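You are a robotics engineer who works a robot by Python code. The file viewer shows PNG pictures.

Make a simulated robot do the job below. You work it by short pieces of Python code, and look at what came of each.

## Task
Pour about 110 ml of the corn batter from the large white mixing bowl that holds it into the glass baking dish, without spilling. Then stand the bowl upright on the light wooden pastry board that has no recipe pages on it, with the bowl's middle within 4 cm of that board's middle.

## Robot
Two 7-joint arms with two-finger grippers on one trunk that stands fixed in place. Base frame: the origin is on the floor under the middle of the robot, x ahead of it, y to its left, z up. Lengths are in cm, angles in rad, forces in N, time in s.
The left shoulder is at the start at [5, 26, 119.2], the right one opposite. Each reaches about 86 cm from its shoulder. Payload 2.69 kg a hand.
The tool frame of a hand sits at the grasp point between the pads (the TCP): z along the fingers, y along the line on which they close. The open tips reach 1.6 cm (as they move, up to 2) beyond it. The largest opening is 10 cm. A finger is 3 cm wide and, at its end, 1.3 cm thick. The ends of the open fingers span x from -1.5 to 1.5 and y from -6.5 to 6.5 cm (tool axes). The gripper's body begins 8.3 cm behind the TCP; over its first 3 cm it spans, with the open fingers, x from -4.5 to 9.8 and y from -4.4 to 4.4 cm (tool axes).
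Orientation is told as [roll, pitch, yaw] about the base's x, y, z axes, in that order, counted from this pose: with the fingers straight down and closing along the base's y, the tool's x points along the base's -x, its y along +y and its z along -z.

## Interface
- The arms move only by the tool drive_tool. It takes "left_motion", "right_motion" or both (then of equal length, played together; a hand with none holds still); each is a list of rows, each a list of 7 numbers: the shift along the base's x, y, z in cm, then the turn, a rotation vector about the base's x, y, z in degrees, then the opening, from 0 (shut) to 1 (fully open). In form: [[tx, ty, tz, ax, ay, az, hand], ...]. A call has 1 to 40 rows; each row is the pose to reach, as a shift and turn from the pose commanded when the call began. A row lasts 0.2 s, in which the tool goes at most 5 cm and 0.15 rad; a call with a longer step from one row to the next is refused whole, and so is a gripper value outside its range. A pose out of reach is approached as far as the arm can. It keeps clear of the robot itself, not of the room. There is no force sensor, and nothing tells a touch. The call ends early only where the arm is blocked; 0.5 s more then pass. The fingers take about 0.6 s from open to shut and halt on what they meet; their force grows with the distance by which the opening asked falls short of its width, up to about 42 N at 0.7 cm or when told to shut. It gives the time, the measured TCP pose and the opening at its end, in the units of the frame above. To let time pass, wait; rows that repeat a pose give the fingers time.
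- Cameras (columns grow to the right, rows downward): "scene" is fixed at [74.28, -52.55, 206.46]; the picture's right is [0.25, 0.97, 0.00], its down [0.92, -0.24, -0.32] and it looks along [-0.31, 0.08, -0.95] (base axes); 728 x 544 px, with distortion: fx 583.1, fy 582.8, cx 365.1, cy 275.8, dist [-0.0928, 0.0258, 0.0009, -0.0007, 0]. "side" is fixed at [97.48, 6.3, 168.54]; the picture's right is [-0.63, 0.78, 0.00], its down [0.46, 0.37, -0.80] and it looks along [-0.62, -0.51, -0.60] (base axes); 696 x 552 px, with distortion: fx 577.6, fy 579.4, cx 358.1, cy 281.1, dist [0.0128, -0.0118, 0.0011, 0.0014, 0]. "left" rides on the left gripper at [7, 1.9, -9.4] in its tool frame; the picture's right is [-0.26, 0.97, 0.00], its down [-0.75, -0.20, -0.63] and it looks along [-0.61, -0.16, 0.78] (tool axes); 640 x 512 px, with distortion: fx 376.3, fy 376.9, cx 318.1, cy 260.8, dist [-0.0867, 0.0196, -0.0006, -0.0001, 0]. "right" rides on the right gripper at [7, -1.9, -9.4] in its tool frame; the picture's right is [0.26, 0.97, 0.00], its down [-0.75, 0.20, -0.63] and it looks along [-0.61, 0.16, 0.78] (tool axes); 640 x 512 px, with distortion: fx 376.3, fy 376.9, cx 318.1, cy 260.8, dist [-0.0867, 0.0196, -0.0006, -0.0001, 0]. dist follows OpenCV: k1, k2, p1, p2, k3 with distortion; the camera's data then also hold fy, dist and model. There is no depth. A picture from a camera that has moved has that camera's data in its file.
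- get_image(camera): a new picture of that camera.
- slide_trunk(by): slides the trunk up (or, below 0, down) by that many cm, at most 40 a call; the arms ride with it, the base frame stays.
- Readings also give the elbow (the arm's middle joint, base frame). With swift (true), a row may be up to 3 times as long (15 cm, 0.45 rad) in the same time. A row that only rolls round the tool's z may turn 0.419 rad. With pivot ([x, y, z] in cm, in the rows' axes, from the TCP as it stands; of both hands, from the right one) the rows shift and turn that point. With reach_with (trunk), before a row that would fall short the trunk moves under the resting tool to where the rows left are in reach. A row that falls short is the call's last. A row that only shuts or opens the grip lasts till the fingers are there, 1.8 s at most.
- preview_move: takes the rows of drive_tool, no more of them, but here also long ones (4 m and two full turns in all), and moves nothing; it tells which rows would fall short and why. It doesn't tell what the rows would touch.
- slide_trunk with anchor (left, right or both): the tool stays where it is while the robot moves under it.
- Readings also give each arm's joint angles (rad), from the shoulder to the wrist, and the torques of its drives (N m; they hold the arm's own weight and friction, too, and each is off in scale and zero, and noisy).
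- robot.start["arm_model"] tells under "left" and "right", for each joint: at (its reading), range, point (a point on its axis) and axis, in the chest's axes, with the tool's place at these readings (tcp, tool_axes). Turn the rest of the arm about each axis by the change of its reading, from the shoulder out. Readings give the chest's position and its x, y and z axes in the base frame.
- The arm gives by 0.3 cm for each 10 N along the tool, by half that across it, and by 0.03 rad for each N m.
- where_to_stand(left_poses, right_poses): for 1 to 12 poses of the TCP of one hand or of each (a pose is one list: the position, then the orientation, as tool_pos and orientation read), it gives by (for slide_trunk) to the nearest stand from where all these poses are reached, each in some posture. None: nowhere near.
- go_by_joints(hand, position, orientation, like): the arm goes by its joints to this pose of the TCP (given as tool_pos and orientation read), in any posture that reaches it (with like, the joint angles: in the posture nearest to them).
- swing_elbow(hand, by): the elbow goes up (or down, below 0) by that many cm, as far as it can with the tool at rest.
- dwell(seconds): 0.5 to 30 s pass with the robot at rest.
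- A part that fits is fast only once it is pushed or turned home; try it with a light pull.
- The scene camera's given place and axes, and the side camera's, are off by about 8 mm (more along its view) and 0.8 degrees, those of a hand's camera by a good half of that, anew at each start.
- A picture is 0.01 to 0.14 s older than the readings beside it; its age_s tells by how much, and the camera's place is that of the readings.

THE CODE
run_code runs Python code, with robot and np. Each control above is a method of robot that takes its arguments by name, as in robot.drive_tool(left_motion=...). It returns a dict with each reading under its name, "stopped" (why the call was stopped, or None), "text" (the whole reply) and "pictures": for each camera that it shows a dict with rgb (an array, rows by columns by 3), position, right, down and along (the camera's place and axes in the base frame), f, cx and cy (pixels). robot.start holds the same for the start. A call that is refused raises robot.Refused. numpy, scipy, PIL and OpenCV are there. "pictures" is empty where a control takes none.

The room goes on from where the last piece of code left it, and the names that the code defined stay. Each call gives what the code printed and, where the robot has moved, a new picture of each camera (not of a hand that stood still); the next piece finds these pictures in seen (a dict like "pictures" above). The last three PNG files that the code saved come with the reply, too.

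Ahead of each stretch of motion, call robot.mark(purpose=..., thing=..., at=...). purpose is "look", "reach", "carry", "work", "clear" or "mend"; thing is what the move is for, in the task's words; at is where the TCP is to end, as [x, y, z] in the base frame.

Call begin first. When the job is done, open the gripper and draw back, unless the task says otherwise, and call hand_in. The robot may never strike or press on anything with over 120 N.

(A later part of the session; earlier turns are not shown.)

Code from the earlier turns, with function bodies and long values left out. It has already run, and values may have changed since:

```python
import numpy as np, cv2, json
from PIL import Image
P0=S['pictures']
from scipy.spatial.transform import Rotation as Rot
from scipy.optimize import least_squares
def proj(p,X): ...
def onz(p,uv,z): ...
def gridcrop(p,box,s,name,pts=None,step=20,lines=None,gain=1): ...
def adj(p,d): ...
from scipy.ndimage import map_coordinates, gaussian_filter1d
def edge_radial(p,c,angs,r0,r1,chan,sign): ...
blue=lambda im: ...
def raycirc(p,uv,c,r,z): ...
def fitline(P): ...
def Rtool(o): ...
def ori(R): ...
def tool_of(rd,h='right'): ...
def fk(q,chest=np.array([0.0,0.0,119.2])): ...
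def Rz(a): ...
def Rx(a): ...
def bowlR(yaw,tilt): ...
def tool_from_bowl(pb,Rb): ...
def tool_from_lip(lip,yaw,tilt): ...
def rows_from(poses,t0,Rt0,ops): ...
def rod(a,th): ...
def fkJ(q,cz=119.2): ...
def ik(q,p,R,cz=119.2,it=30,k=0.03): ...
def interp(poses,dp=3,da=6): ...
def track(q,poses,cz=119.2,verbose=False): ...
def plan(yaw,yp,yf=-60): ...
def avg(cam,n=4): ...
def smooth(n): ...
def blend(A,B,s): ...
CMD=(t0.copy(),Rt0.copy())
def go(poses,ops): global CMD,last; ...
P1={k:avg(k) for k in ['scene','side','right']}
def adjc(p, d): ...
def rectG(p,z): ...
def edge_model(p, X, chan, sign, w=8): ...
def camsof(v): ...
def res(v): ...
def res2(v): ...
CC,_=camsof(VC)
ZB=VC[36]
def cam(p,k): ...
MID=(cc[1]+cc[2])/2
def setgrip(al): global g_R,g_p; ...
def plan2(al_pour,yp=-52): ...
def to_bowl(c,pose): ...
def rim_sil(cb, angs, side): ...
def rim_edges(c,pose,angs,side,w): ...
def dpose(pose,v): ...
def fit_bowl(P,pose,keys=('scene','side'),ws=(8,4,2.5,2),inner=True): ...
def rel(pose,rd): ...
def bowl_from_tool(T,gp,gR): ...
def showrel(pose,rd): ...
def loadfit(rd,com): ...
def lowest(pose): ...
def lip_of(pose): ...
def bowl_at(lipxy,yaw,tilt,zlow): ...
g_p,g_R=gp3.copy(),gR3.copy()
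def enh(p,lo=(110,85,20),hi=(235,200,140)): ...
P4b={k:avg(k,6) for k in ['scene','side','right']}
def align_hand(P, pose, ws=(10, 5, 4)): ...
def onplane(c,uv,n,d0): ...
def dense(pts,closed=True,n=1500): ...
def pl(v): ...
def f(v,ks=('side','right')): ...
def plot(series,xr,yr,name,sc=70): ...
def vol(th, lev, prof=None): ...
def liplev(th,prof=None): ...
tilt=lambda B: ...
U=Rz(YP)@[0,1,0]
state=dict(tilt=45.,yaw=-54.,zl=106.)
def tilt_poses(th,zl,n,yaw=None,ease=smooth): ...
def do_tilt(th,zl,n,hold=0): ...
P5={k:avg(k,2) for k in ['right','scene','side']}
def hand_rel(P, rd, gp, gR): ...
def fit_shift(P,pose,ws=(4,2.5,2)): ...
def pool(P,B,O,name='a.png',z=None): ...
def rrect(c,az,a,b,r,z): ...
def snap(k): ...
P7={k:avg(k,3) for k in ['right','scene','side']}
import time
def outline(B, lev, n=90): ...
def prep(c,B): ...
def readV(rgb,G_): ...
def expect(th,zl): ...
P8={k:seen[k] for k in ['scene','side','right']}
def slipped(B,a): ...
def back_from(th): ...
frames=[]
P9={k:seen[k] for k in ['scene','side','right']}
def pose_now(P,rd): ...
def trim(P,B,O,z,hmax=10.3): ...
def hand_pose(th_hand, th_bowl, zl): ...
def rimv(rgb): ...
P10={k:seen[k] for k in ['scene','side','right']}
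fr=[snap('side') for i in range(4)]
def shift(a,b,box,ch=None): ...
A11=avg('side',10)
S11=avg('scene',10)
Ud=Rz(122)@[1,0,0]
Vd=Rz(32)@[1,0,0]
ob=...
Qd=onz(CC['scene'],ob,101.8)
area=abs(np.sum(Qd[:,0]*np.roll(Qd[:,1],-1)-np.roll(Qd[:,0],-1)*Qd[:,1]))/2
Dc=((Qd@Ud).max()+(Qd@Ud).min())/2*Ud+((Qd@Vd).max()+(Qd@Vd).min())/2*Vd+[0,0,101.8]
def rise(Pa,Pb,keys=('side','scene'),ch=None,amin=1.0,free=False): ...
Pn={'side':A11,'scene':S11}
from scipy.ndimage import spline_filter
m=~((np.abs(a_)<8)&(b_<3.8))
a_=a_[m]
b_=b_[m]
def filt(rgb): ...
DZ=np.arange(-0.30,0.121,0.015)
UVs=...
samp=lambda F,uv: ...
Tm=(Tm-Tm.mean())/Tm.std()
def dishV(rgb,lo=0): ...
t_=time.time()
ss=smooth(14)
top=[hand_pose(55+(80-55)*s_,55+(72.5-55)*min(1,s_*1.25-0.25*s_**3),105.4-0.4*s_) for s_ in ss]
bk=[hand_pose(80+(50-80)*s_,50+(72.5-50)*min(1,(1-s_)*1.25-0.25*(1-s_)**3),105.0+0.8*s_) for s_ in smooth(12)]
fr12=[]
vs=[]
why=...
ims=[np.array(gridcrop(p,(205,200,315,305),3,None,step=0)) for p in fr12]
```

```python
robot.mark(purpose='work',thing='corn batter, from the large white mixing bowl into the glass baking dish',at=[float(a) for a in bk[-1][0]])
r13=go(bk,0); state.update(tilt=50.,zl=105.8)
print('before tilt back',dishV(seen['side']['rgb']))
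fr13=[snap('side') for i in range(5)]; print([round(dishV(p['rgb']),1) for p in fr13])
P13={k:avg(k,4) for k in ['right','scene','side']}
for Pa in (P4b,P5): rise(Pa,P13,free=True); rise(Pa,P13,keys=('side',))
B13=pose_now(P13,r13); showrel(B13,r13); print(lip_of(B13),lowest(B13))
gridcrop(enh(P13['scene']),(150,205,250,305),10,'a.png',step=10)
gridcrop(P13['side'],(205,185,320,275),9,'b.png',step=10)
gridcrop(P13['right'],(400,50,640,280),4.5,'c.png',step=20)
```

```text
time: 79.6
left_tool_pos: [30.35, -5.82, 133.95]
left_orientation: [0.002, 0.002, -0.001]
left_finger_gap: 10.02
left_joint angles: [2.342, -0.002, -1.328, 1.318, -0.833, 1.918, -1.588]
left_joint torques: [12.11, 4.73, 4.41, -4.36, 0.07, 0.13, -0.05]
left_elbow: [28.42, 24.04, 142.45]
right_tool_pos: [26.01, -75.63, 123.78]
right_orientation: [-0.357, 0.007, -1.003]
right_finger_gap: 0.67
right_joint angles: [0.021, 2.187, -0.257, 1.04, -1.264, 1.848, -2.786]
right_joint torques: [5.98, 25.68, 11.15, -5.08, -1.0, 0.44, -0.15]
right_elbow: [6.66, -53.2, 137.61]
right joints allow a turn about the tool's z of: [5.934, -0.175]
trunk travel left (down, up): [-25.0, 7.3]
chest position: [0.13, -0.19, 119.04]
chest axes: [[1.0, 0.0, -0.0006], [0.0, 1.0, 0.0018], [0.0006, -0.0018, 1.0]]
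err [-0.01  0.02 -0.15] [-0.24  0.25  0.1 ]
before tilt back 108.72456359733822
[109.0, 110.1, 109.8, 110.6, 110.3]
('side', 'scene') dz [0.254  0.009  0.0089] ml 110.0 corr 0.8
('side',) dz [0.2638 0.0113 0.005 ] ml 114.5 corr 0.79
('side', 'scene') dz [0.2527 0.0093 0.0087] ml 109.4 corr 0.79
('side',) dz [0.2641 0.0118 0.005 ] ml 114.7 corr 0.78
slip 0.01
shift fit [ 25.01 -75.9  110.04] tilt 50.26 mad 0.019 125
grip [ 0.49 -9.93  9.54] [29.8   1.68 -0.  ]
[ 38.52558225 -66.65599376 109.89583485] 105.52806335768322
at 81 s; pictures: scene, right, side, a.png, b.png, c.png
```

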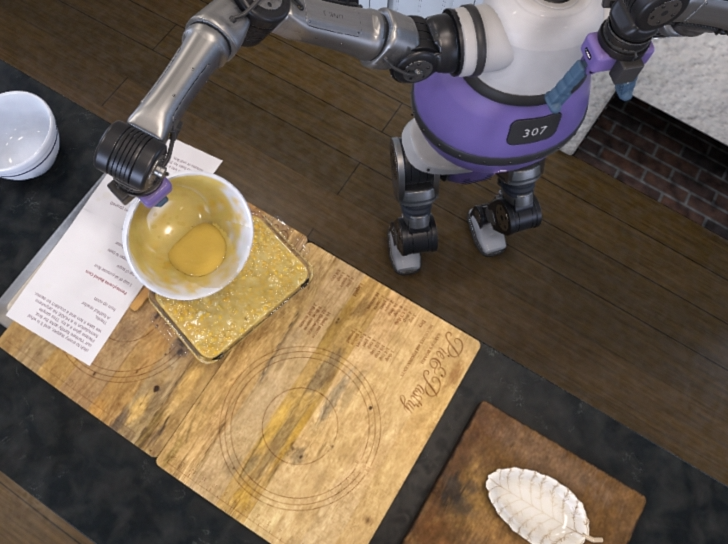

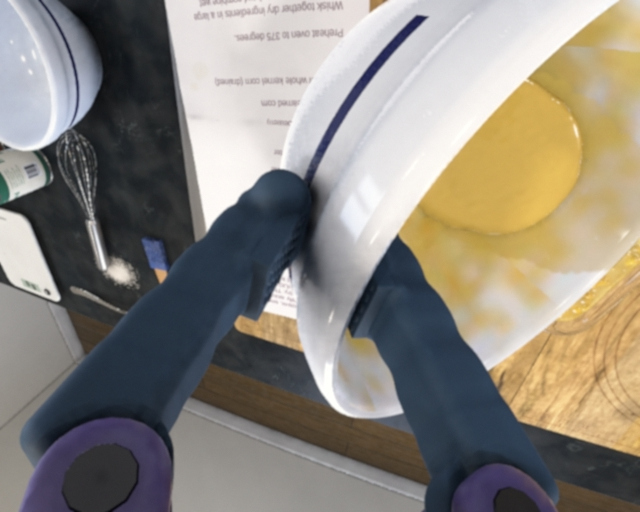

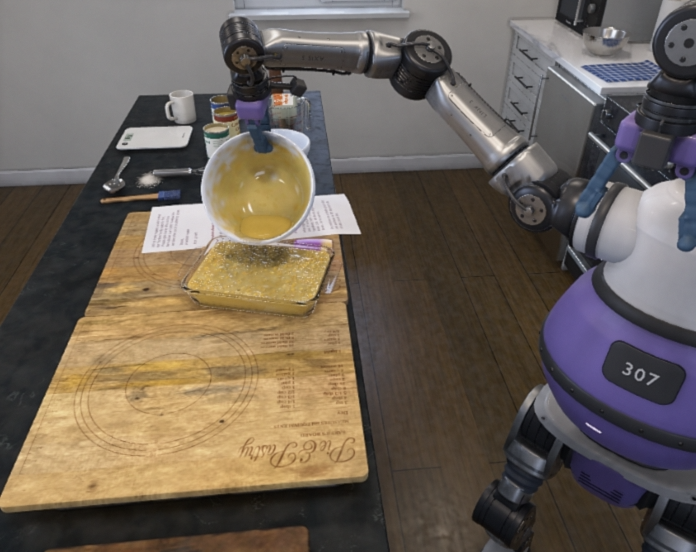

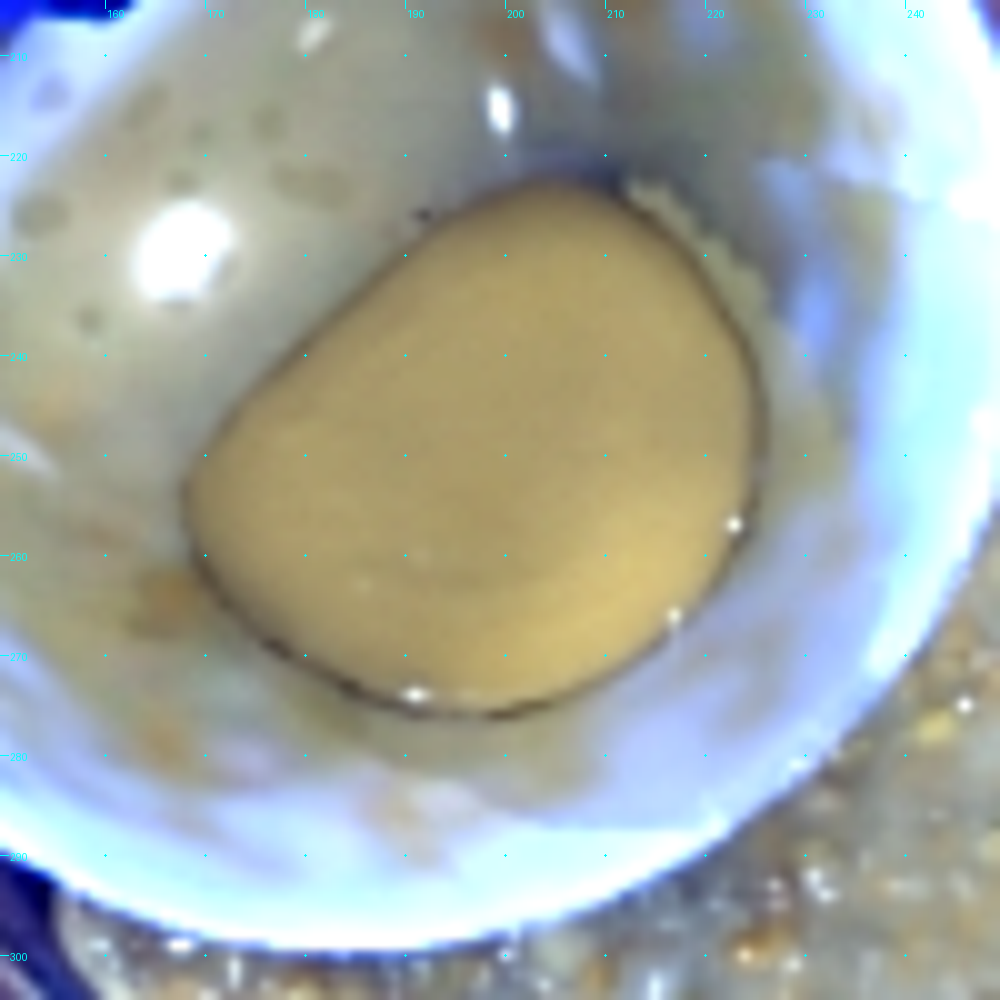

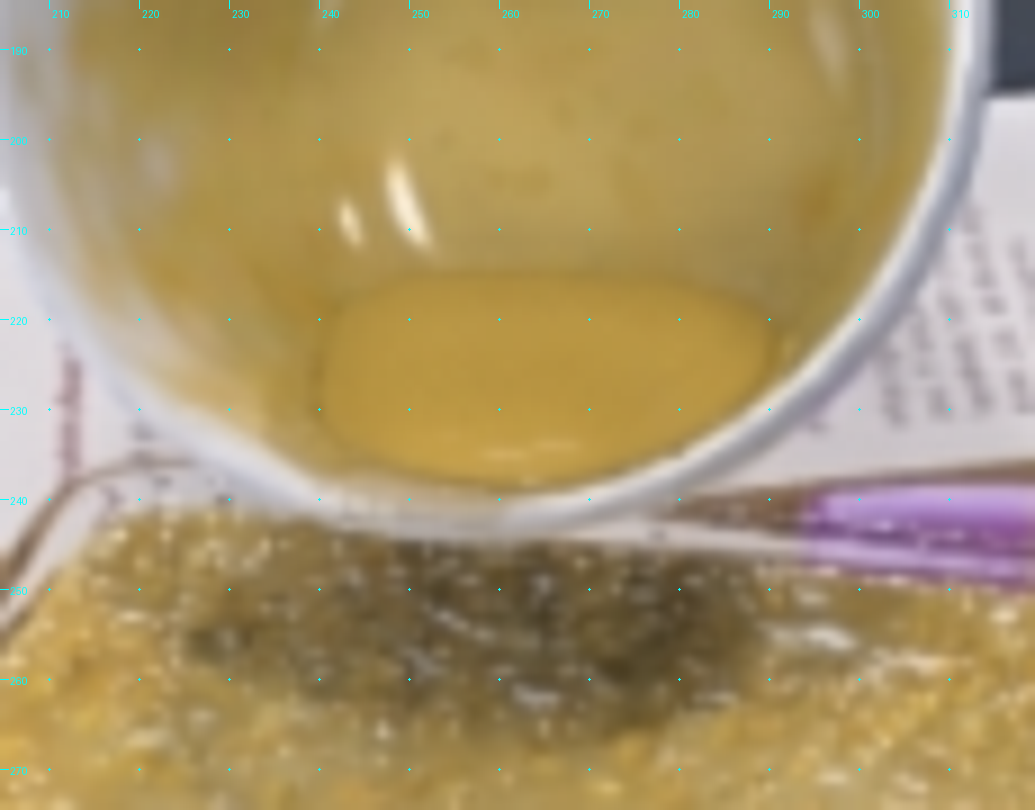

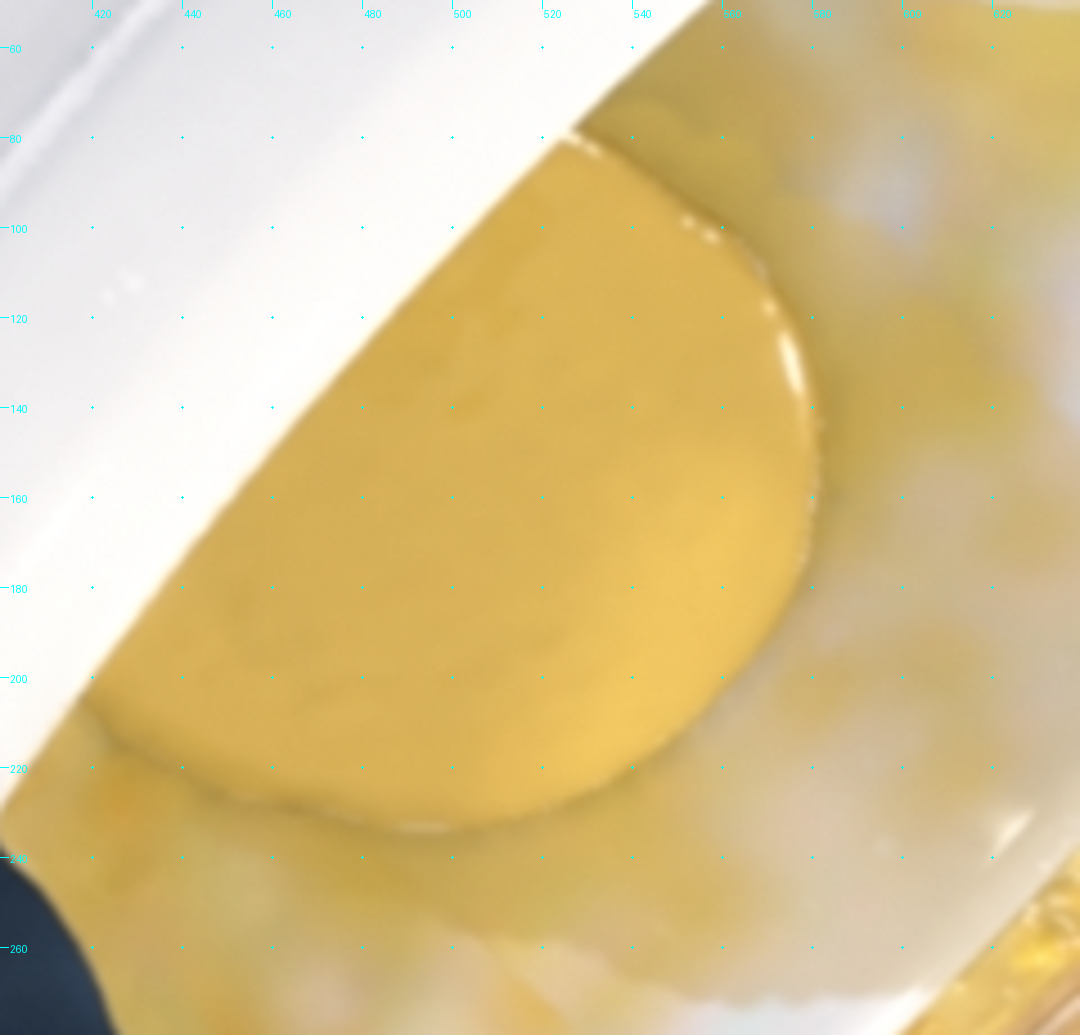

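```python
O13={'scene':np.array([(167.7,254),(170,249.5),(175,243.7),(183,236),(191,228.8),(198,224.2),(205,222.5),(212,224.5),(218,229.5),(223,236.5),(225.5,244),(225.3,252),(223,259),(218,266),(212,271.5),(204,275.2),(196,276),(188,274.5),(180,270.7),(173.5,266),(169,260)])}
pool(P13,B13,O13,None,z=107.8)
gp13,gR13=rel(B13,r13); gp13=gp13+[0,0,0.08]
Bc=bowl_from_tool(CMD,gp13,gR13); zl0=lowest(Bc)
Bf=(MID.copy(),bowlR(-57,-2.0))
sst=lambda x:(lambda s:s*s*(3-2*s))(np.clip(x,0,1))
n=27; poses=[]
for i in range(1,n+1):
    sh=sst(i/24); st=sst(i/19); sz=sst((i-15)/(n-15))
    Rb=blend(Bc,Bf,st)[1]; cen=(Bc[0]+Bc[1]@[0,0,5])*(1-sh)+(Bf[0]+Bf[1]@[0,0,5])*sh; pb=cen-Rb@[0,0,5]
    zl=(zl0+(106.5-zl0)*sst(i/8))*(1-sz)+(ZB+2.0)*sz; pb[2]+=zl-lowest((pb,Rb))
    poses.append((pb+Rb@gp13,Rb@gR13))
    if i%3==0: print(i,poses[-1][0].round(1),round(tilt((pb,Rb)),1),round(zl,1),round((pb-Dc)@U,1))
pv=robot.preview_move(right_motion=rows_from(poses,*CMD,0))['text']; print(pv)
if 'every row is in reach' in pv:
    robot.mark(purpose='carry',thing='large white mixing bowl',at=[float(a) for a in poses[-1][0]-[0,0,2.1]])
    r14=go(poses,0)
    P14={k:avg(k,2) for k in ['scene','side','right']}
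    B14,E=fit_bowl(P14,bowl_from_tool(tool_of(r14),gp13,gR13)); showrel(B14,r14); print(MID,lowest(B14))
```

```text
hand corr [-0.09  0.08 -0.02 -0.14 -0.69 -0.98] 0.14 56
scene level [108.01] V 67.3 rms 0.09
all level 108.01 V 67.3 above lip -2.02
sloped 108.14 [-1.6  0.1] V 77.3
area 78.2 len 9.1 wid 10.36
3 [ 26.9 -75.2 123.9] 46.5 105.9 -12.3
6 [ 29.4 -74.  123.4] 37.7 106.4 -7.5
9 [ 33.1 -72.2 121.9] 26.0 106.5 -0.6
12 [ 37.8 -69.8 119.6] 14.0 106.5 7.3
15 [ 42.9 -67.1 117.2] 3.9 106.5 15.0
18 [ 47.8 -64.5 114.9] 1.6 105.4 21.5
21 [ 51.5 -62.4 112.6] 2.0 103.1 25.8
24 [ 53.  -61.7 110.2] 2.0 100.8 27.4
27 [ 53.  -61.7 109.2] 2.0 99.7 27.4
every row is in reach
time: 87.2
left_tool_pos: [30.45, -5.77, 133.97]
left_orientation: [0.002, 0.002, -0.001]
left_finger_gap: 10.02
left_joint angles: [2.342, -0.002, -1.328, 1.318, -0.834, 1.918, -1.588]
left_joint torques: [12.0, 5.02, 4.44, -4.01, 0.05, 0.14, -0.04]
left_elbow: [28.42, 24.04, 142.45]
right_tool_pos: [53.03, -61.77, 109.15]
right_orientation: [0.549, 0.029, -0.995]
right_finger_gap: 0.67
right_joint angles: [-0.607, 1.991, 0.318, 1.075, -0.627, 1.162, -2.595]
right_joint torques: [13.78, 17.63, 17.88, -4.36, 3.5, -1.83, -0.01]
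right_elbow: [14.96, -55.7, 129.65]
right joints allow a turn about the tool's z of: [6.109, -0.524]
trunk travel left (down, up): [-25.0, 7.3]
chest position: [0.11, -0.18, 119.06]
chest axes: [[1.0, 0.0, -0.0014], [0.0, 1.0, 0.0013], [0.0014, -0.0013, 1.0]]
err [ 0.07 -0.11 -0.02] [-0.2   0.28 -0.06]
bowl: base [ 61.18 -55.49  99.86] tilt 1.92 azim -121.9 mad 0.016 221
grip [ 0.7  -9.97  9.61] [29.72  0.85 -0.  ]
[ 61.29593888 -55.65773512  97.71242271] 99.67322909528038
at 87 s; pictures: scene, right, side
```

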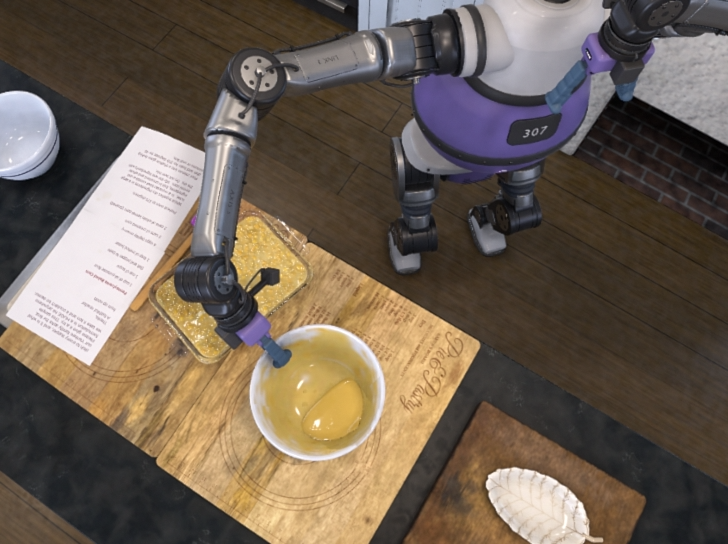

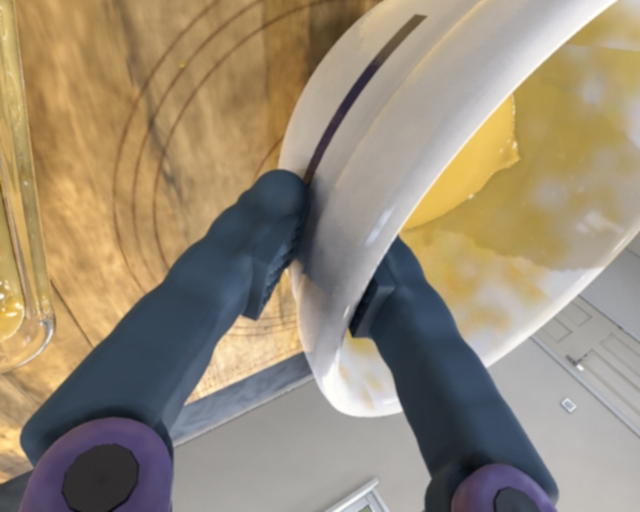

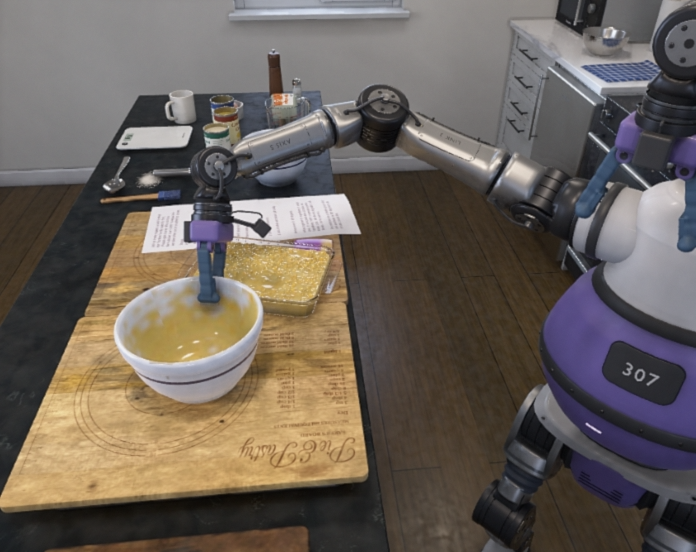

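```python
nz=B14[1][:,2]; ax=np.cross(nz,[0,0,1.]); Rl=Rot.from_rotvec(ax/np.linalg.norm(ax)*np.arccos(nz[2])).as_matrix()
base=MID+[0,0,-0.15]
DN=(base+Rl@(CMD[0]-B14[0]),Rl@CMD[1]); print(DN[0])
robot.mark(purpose='carry',thing='large white mixing bowl',at=[float(a) for a in DN[0]])
poses=[(blend(CMD,DN,s_)[0],blend(CMD,DN,min(1,s_*1.3))[1]) for s_ in smooth(7)]
r15=go(poses,0)
P15={k:avg(k,2) for k in ['scene','side','right']}
B15,E=fit_bowl(P15,bowl_from_tool(tool_of(r15),*rel(B14,r14))); showrel(B15,r15); print(MID,lowest(B15))
```

```text
[ 53.23727935 -61.55689596 107.1894721 ]
time: 89.1
left_tool_pos: [30.44, -5.75, 133.97]
left_orientation: [0.001, 0.002, -0.001]
left_finger_gap: 10.02
left_joint angles: [2.342, -0.002, -1.328, 1.318, -0.834, 1.918, -1.588]
left_joint torques: [11.69, 5.39, 4.44, -4.15, 0.09, 0.1, -0.09]
left_elbow: [28.42, 24.04, 142.45]
right_tool_pos: [53.16, -61.62, 107.19]
right_orientation: [0.525, 0.014, -0.998]
right_finger_gap: 0.67
right_joint angles: [-0.639, 1.995, 0.311, 1.098, -0.641, 1.114, -2.595]
right_joint torques: [13.63, 16.53, 17.15, -4.27, 3.25, -1.49, -0.06]
right_elbow: [15.09, -55.91, 129.16]
right joints allow a turn about the tool's z of: [6.109, -0.524]
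trunk travel left (down, up): [-25.0, 7.3]
chest position: [0.1, -0.16, 119.06]
chest axes: [[1.0, 0.0, -0.0013], [0.0, 1.0, 0.0012], [0.0013, -0.0012, 1.0]]
err [-0.08 -0.06  0.  ] [-0.04 -0.05 -0.2 ]
bowl: base [ 61.34 -55.59  97.73] tilt 0.42 azim -167.4 mad 0.016 220
grip [  0.65 -10.08   9.52] [29.69  0.95 -0.  ]
[ 61.29593888 -55.65773512  97.71242271] 97.69499910525631
at 89 s; pictures: scene, right, side
```

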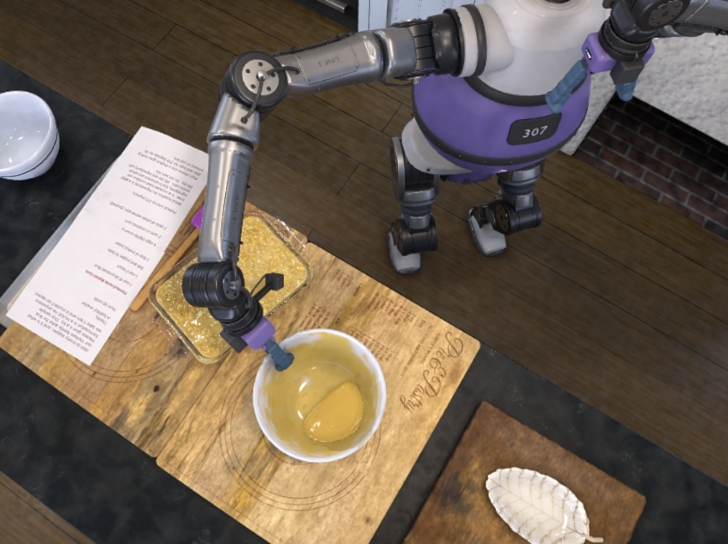

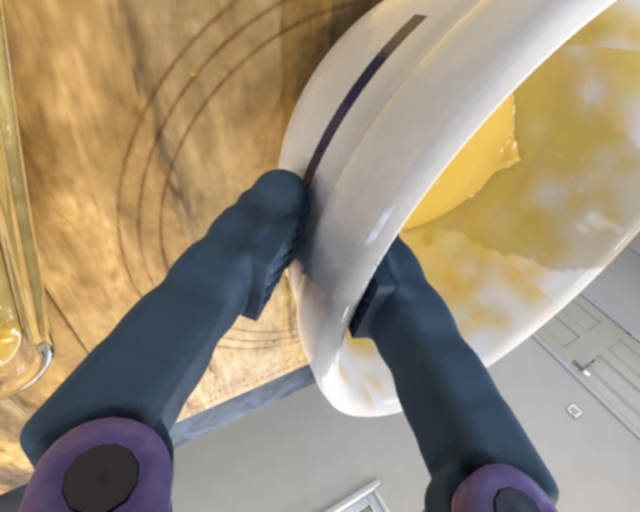

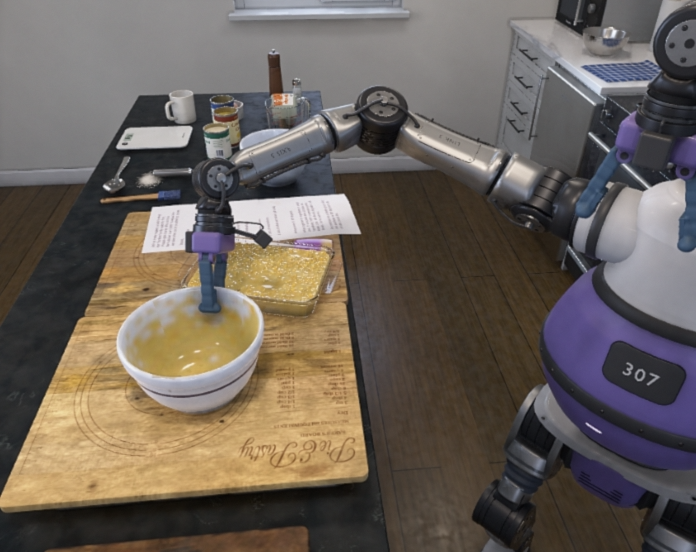

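```python
D2=(CMD[0]+[0,0,-0.2],CMD[1])
wd=-U*np.sin(np.radians(19))+np.array([0,0,np.cos(np.radians(19))])
A1=D2[0]+wd*8; A2=np.array([42.,-61.,125.])
poses=[(CMD[0]+[0,0,-0.12],CMD[1]),D2,D2,D2,D2,D2]; ops=[0,0,0.12,0.25,0.38,0.42]
for s_ in smooth(11):
    p=(1-s_)**2*D2[0]+2*s_*(1-s_)*(D2[0]+wd*12)+s_**2*A2
    poses.append((p,D2[1])); ops.append(0.42+0.58*float(sst((p[2]-113)/10)))
print([np.round(p,1).tolist() for p,_ in poses[6:]])
pv=robot.preview_move(right_motion=rows_from(poses,*CMD,ops))['text']; print(pv)
if 'every row is in reach' in pv:
    robot.mark(purpose='clear',thing='large white mixing bowl',at=[float(a) for a in A2])
    r16=go(poses,ops)
    P16={k:avg(k,5) for k in ['scene','side','right']}
    B16,E=fit_bowl(P16,B15); print('off the middle by',np.linalg.norm((B16[0]-MID)[:2]))
    for k,nm in (('scene','a.png'),('side','b.png')):
        d=np.abs(P16[k]['rgb'].astype(float)-P0[k]['rgb']).mean(2)
        Image.fromarray(np.clip(d*5,0,255).astype(np.uint8)).resize((d.shape[1]*2,d.shape[0]*2)).save(nm)
    gridcrop(P16['right'],(0,0,640,512),2,'c.png',step=0)
```

```text
[[53.1, -61.7, 107.5], [52.6, -61.9, 108.9], [51.9, -62.2, 111.0], [50.8, -62.4, 113.4], [49.5, -62.5, 115.9], [48.0, -62.4, 118.4], [46.4, -62.2, 120.6], [44.8, -61.8, 122.4], [43.4, -61.4, 123.8], [42.4, -61.1, 124.7], [42.0, -61.0, 125.0]]
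every row is in reach
time: 94.3
left_tool_pos: [30.31, -5.56, 133.97]
left_orientation: [0.001, 0.001, -0.001]
left_finger_gap: 10.02
left_joint angles: [2.342, -0.002, -1.328, 1.318, -0.834, 1.918, -1.588]
left_joint torques: [11.92, 5.41, 4.4, -4.28, 0.08, 0.08, -0.06]
left_elbow: [28.42, 24.04, 142.45]
right_tool_pos: [42.08, -61.04, 125.03]
right_orientation: [0.526, 0.013, -0.993]
right_finger_gap: 9.92
right_joint angles: [0.134, 1.96, 0.084, 1.241, -0.86, 1.55, -2.37]
right_joint torques: [5.08, 16.48, 9.68, -1.97, 0.44, -0.34, -0.09]
right_elbow: [5.39, -56.17, 131.84]
right joints allow a turn about the tool's z of: [5.934, -0.698]
trunk travel left (down, up): [-25.0, 7.3]
chest position: [-0.02, -0.04, 119.13]
chest axes: [[1.0, 0.0, 0.0], [0.0, 1.0, 0.0001], [0.0, -0.0001, 1.0]]
err [ 0.08 -0.04  0.03] [-0.06 -0.13  0.09]
bowl: base [ 61.35 -55.58  97.69] tilt 0.08 azim 62.4 mad 0.017 220
off the middle by 0.0982188913534643
at 94 s; pictures: scene, right, side, a.png, b.png, c.png
```

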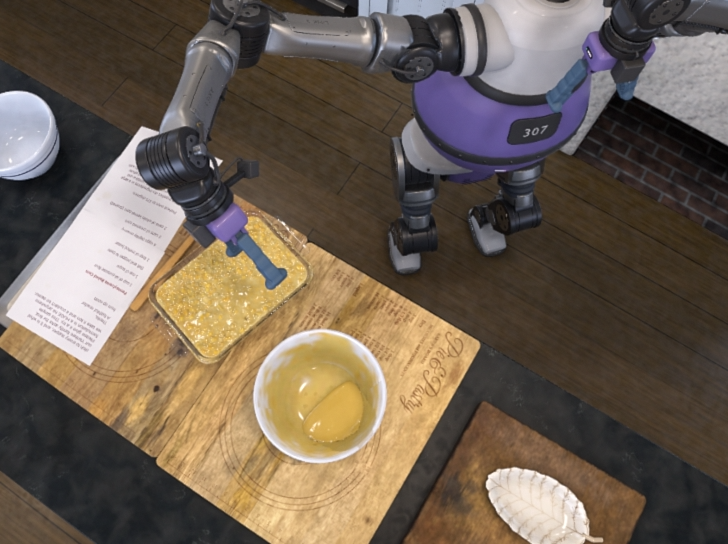

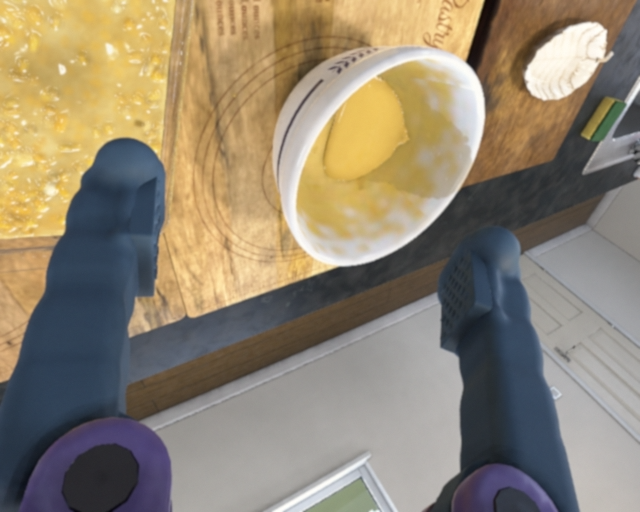

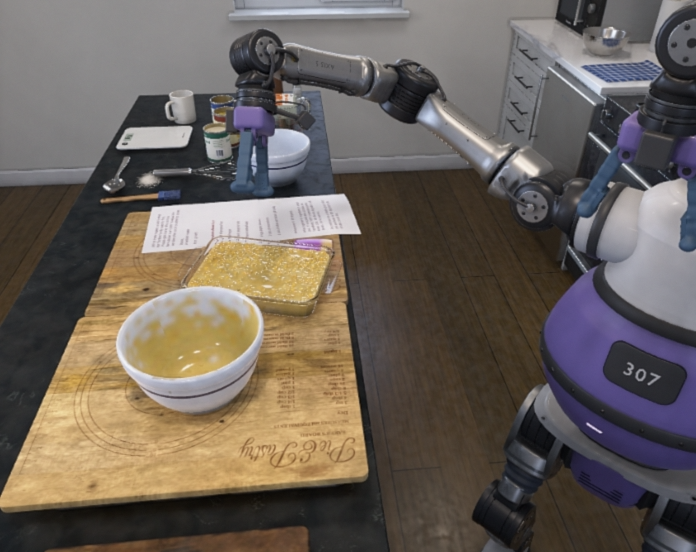

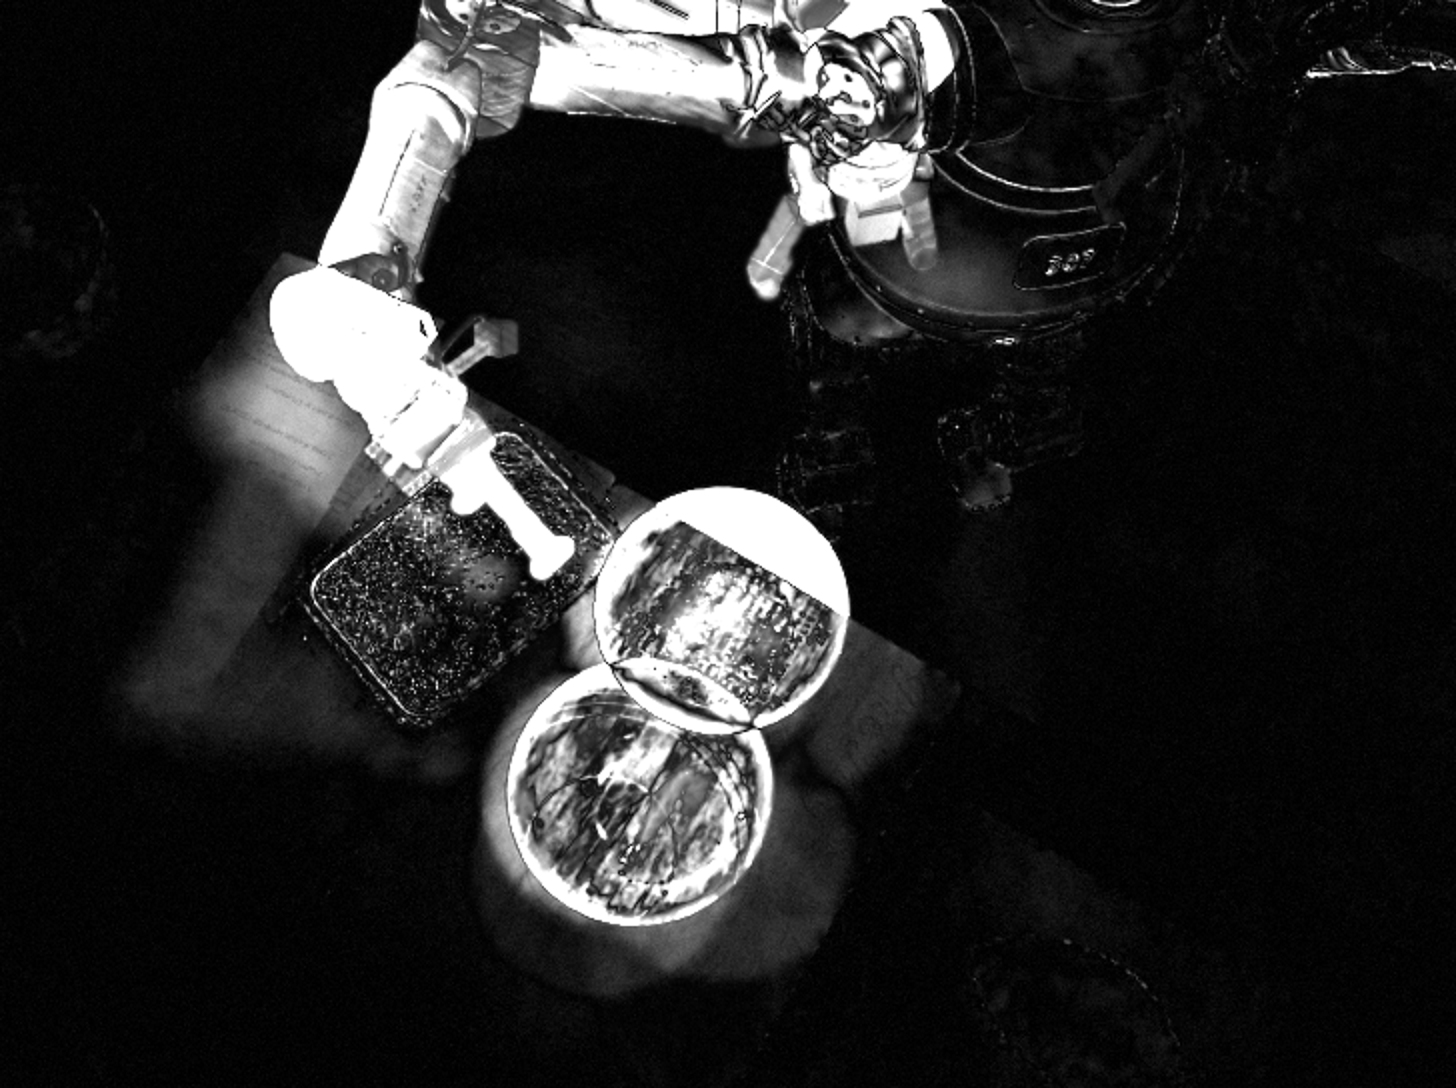

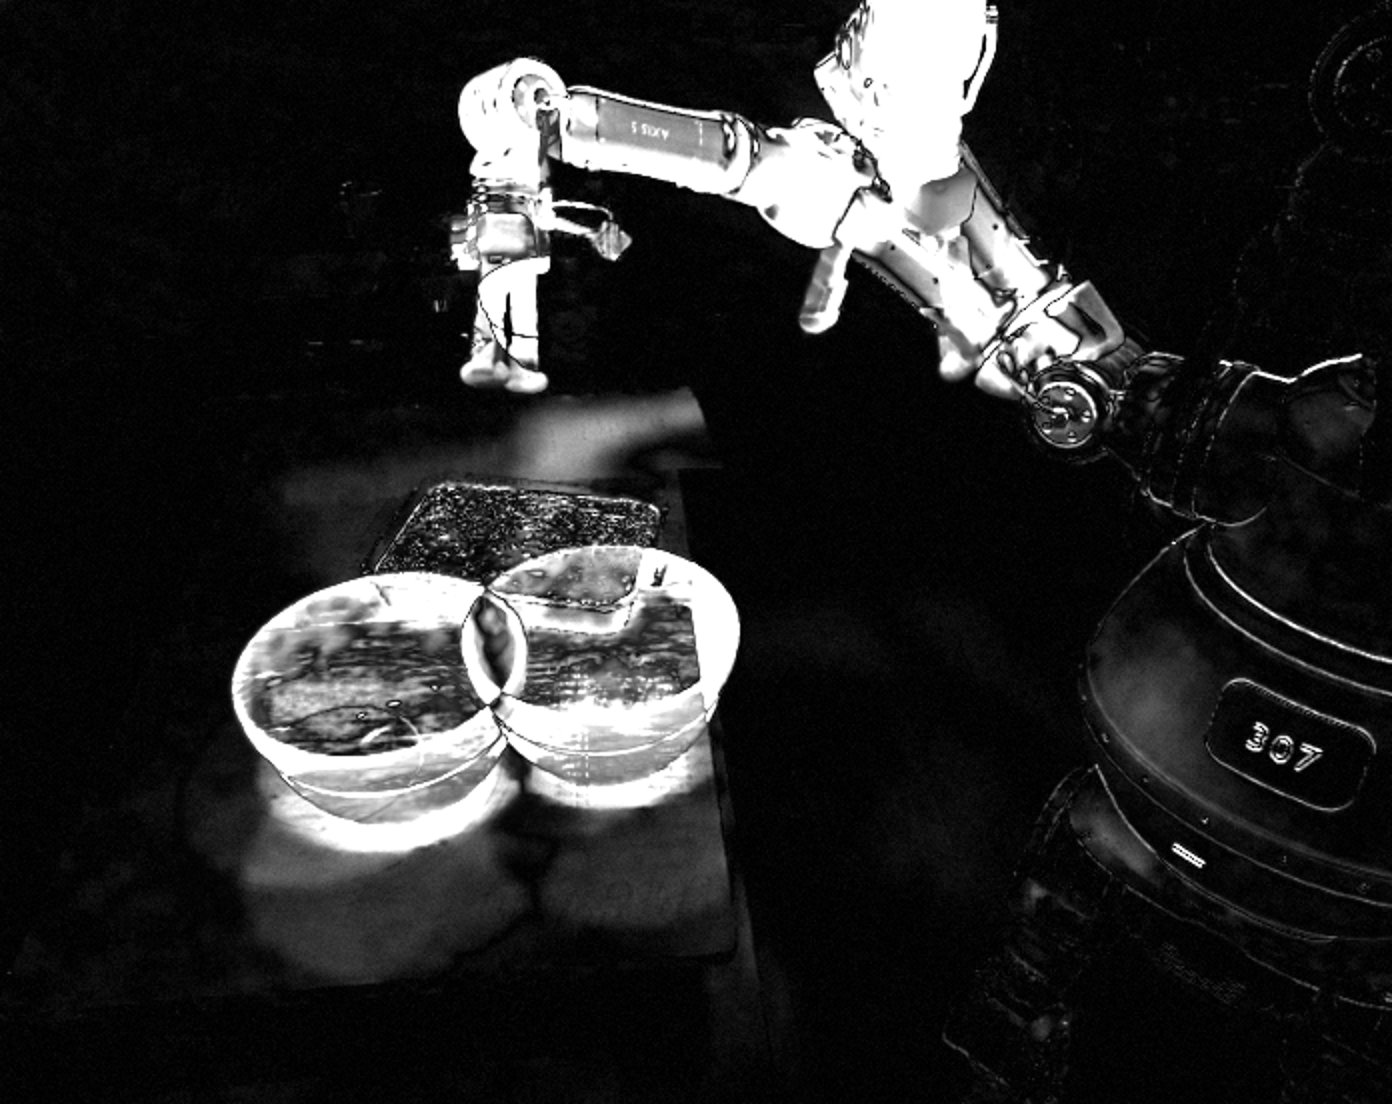

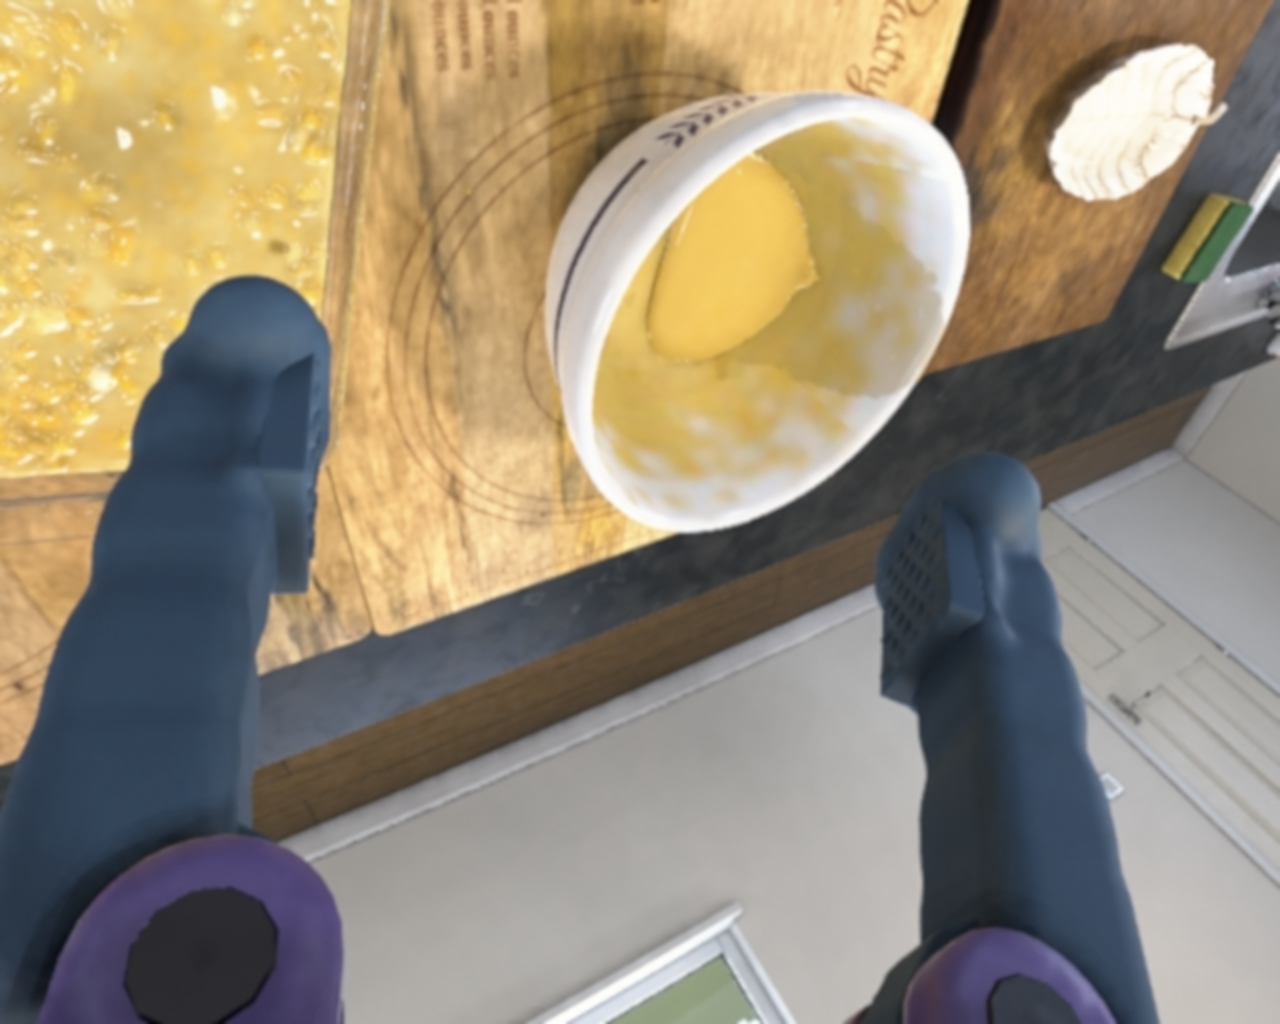

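```python
print('dish reader',dishV(P16['side']['rgb']))
rise(P4b,P16,free=True)
c15=cam(P15['right'],'right'); X=onz(c15,(192,73),ZB)[0]; print('speck at',X, 'size cm per px',np.linalg.norm(X-c15['position'])/376)
ims=[]
for P in (P1,P15,P16):
    c=cam(P['right'],'right'); u=proj(c,X)[0].astype(int); ims.append(np.array(gridcrop(c,(u[0]-25,u[1]-25,u[0]+25,u[1]+25),8,None,step=0)))
Image.fromarray(np.hstack(ims)).save('a.png')
```

```text
dish reader 108.34468725354141
('side', 'scene') dz [0.2529 0.0105 0.0056] ml 109.7 corr 0.56
speck at [ 50.70917754 -60.26366249  97.71242271] size cm per px 0.0487111135873949
at 94 s; pictures: a.png
```

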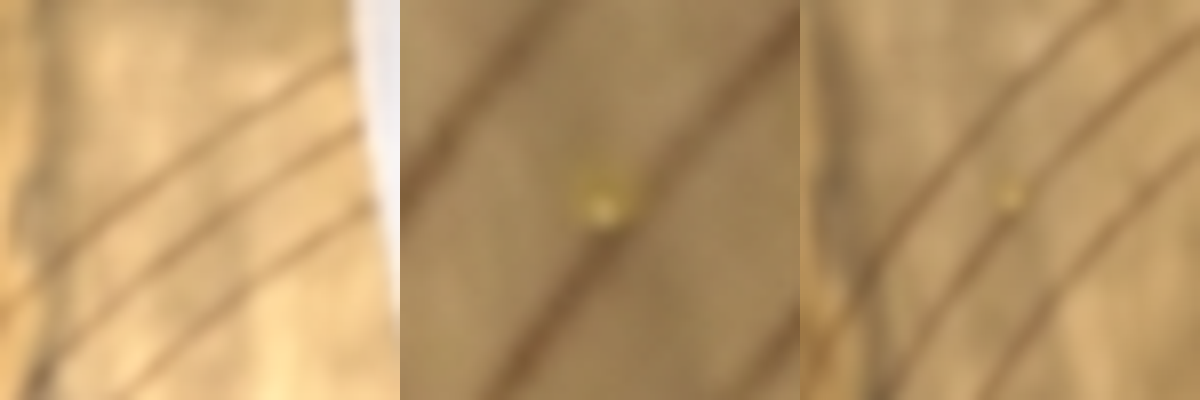

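Request:
hand_in()

```text
Handed in.
```

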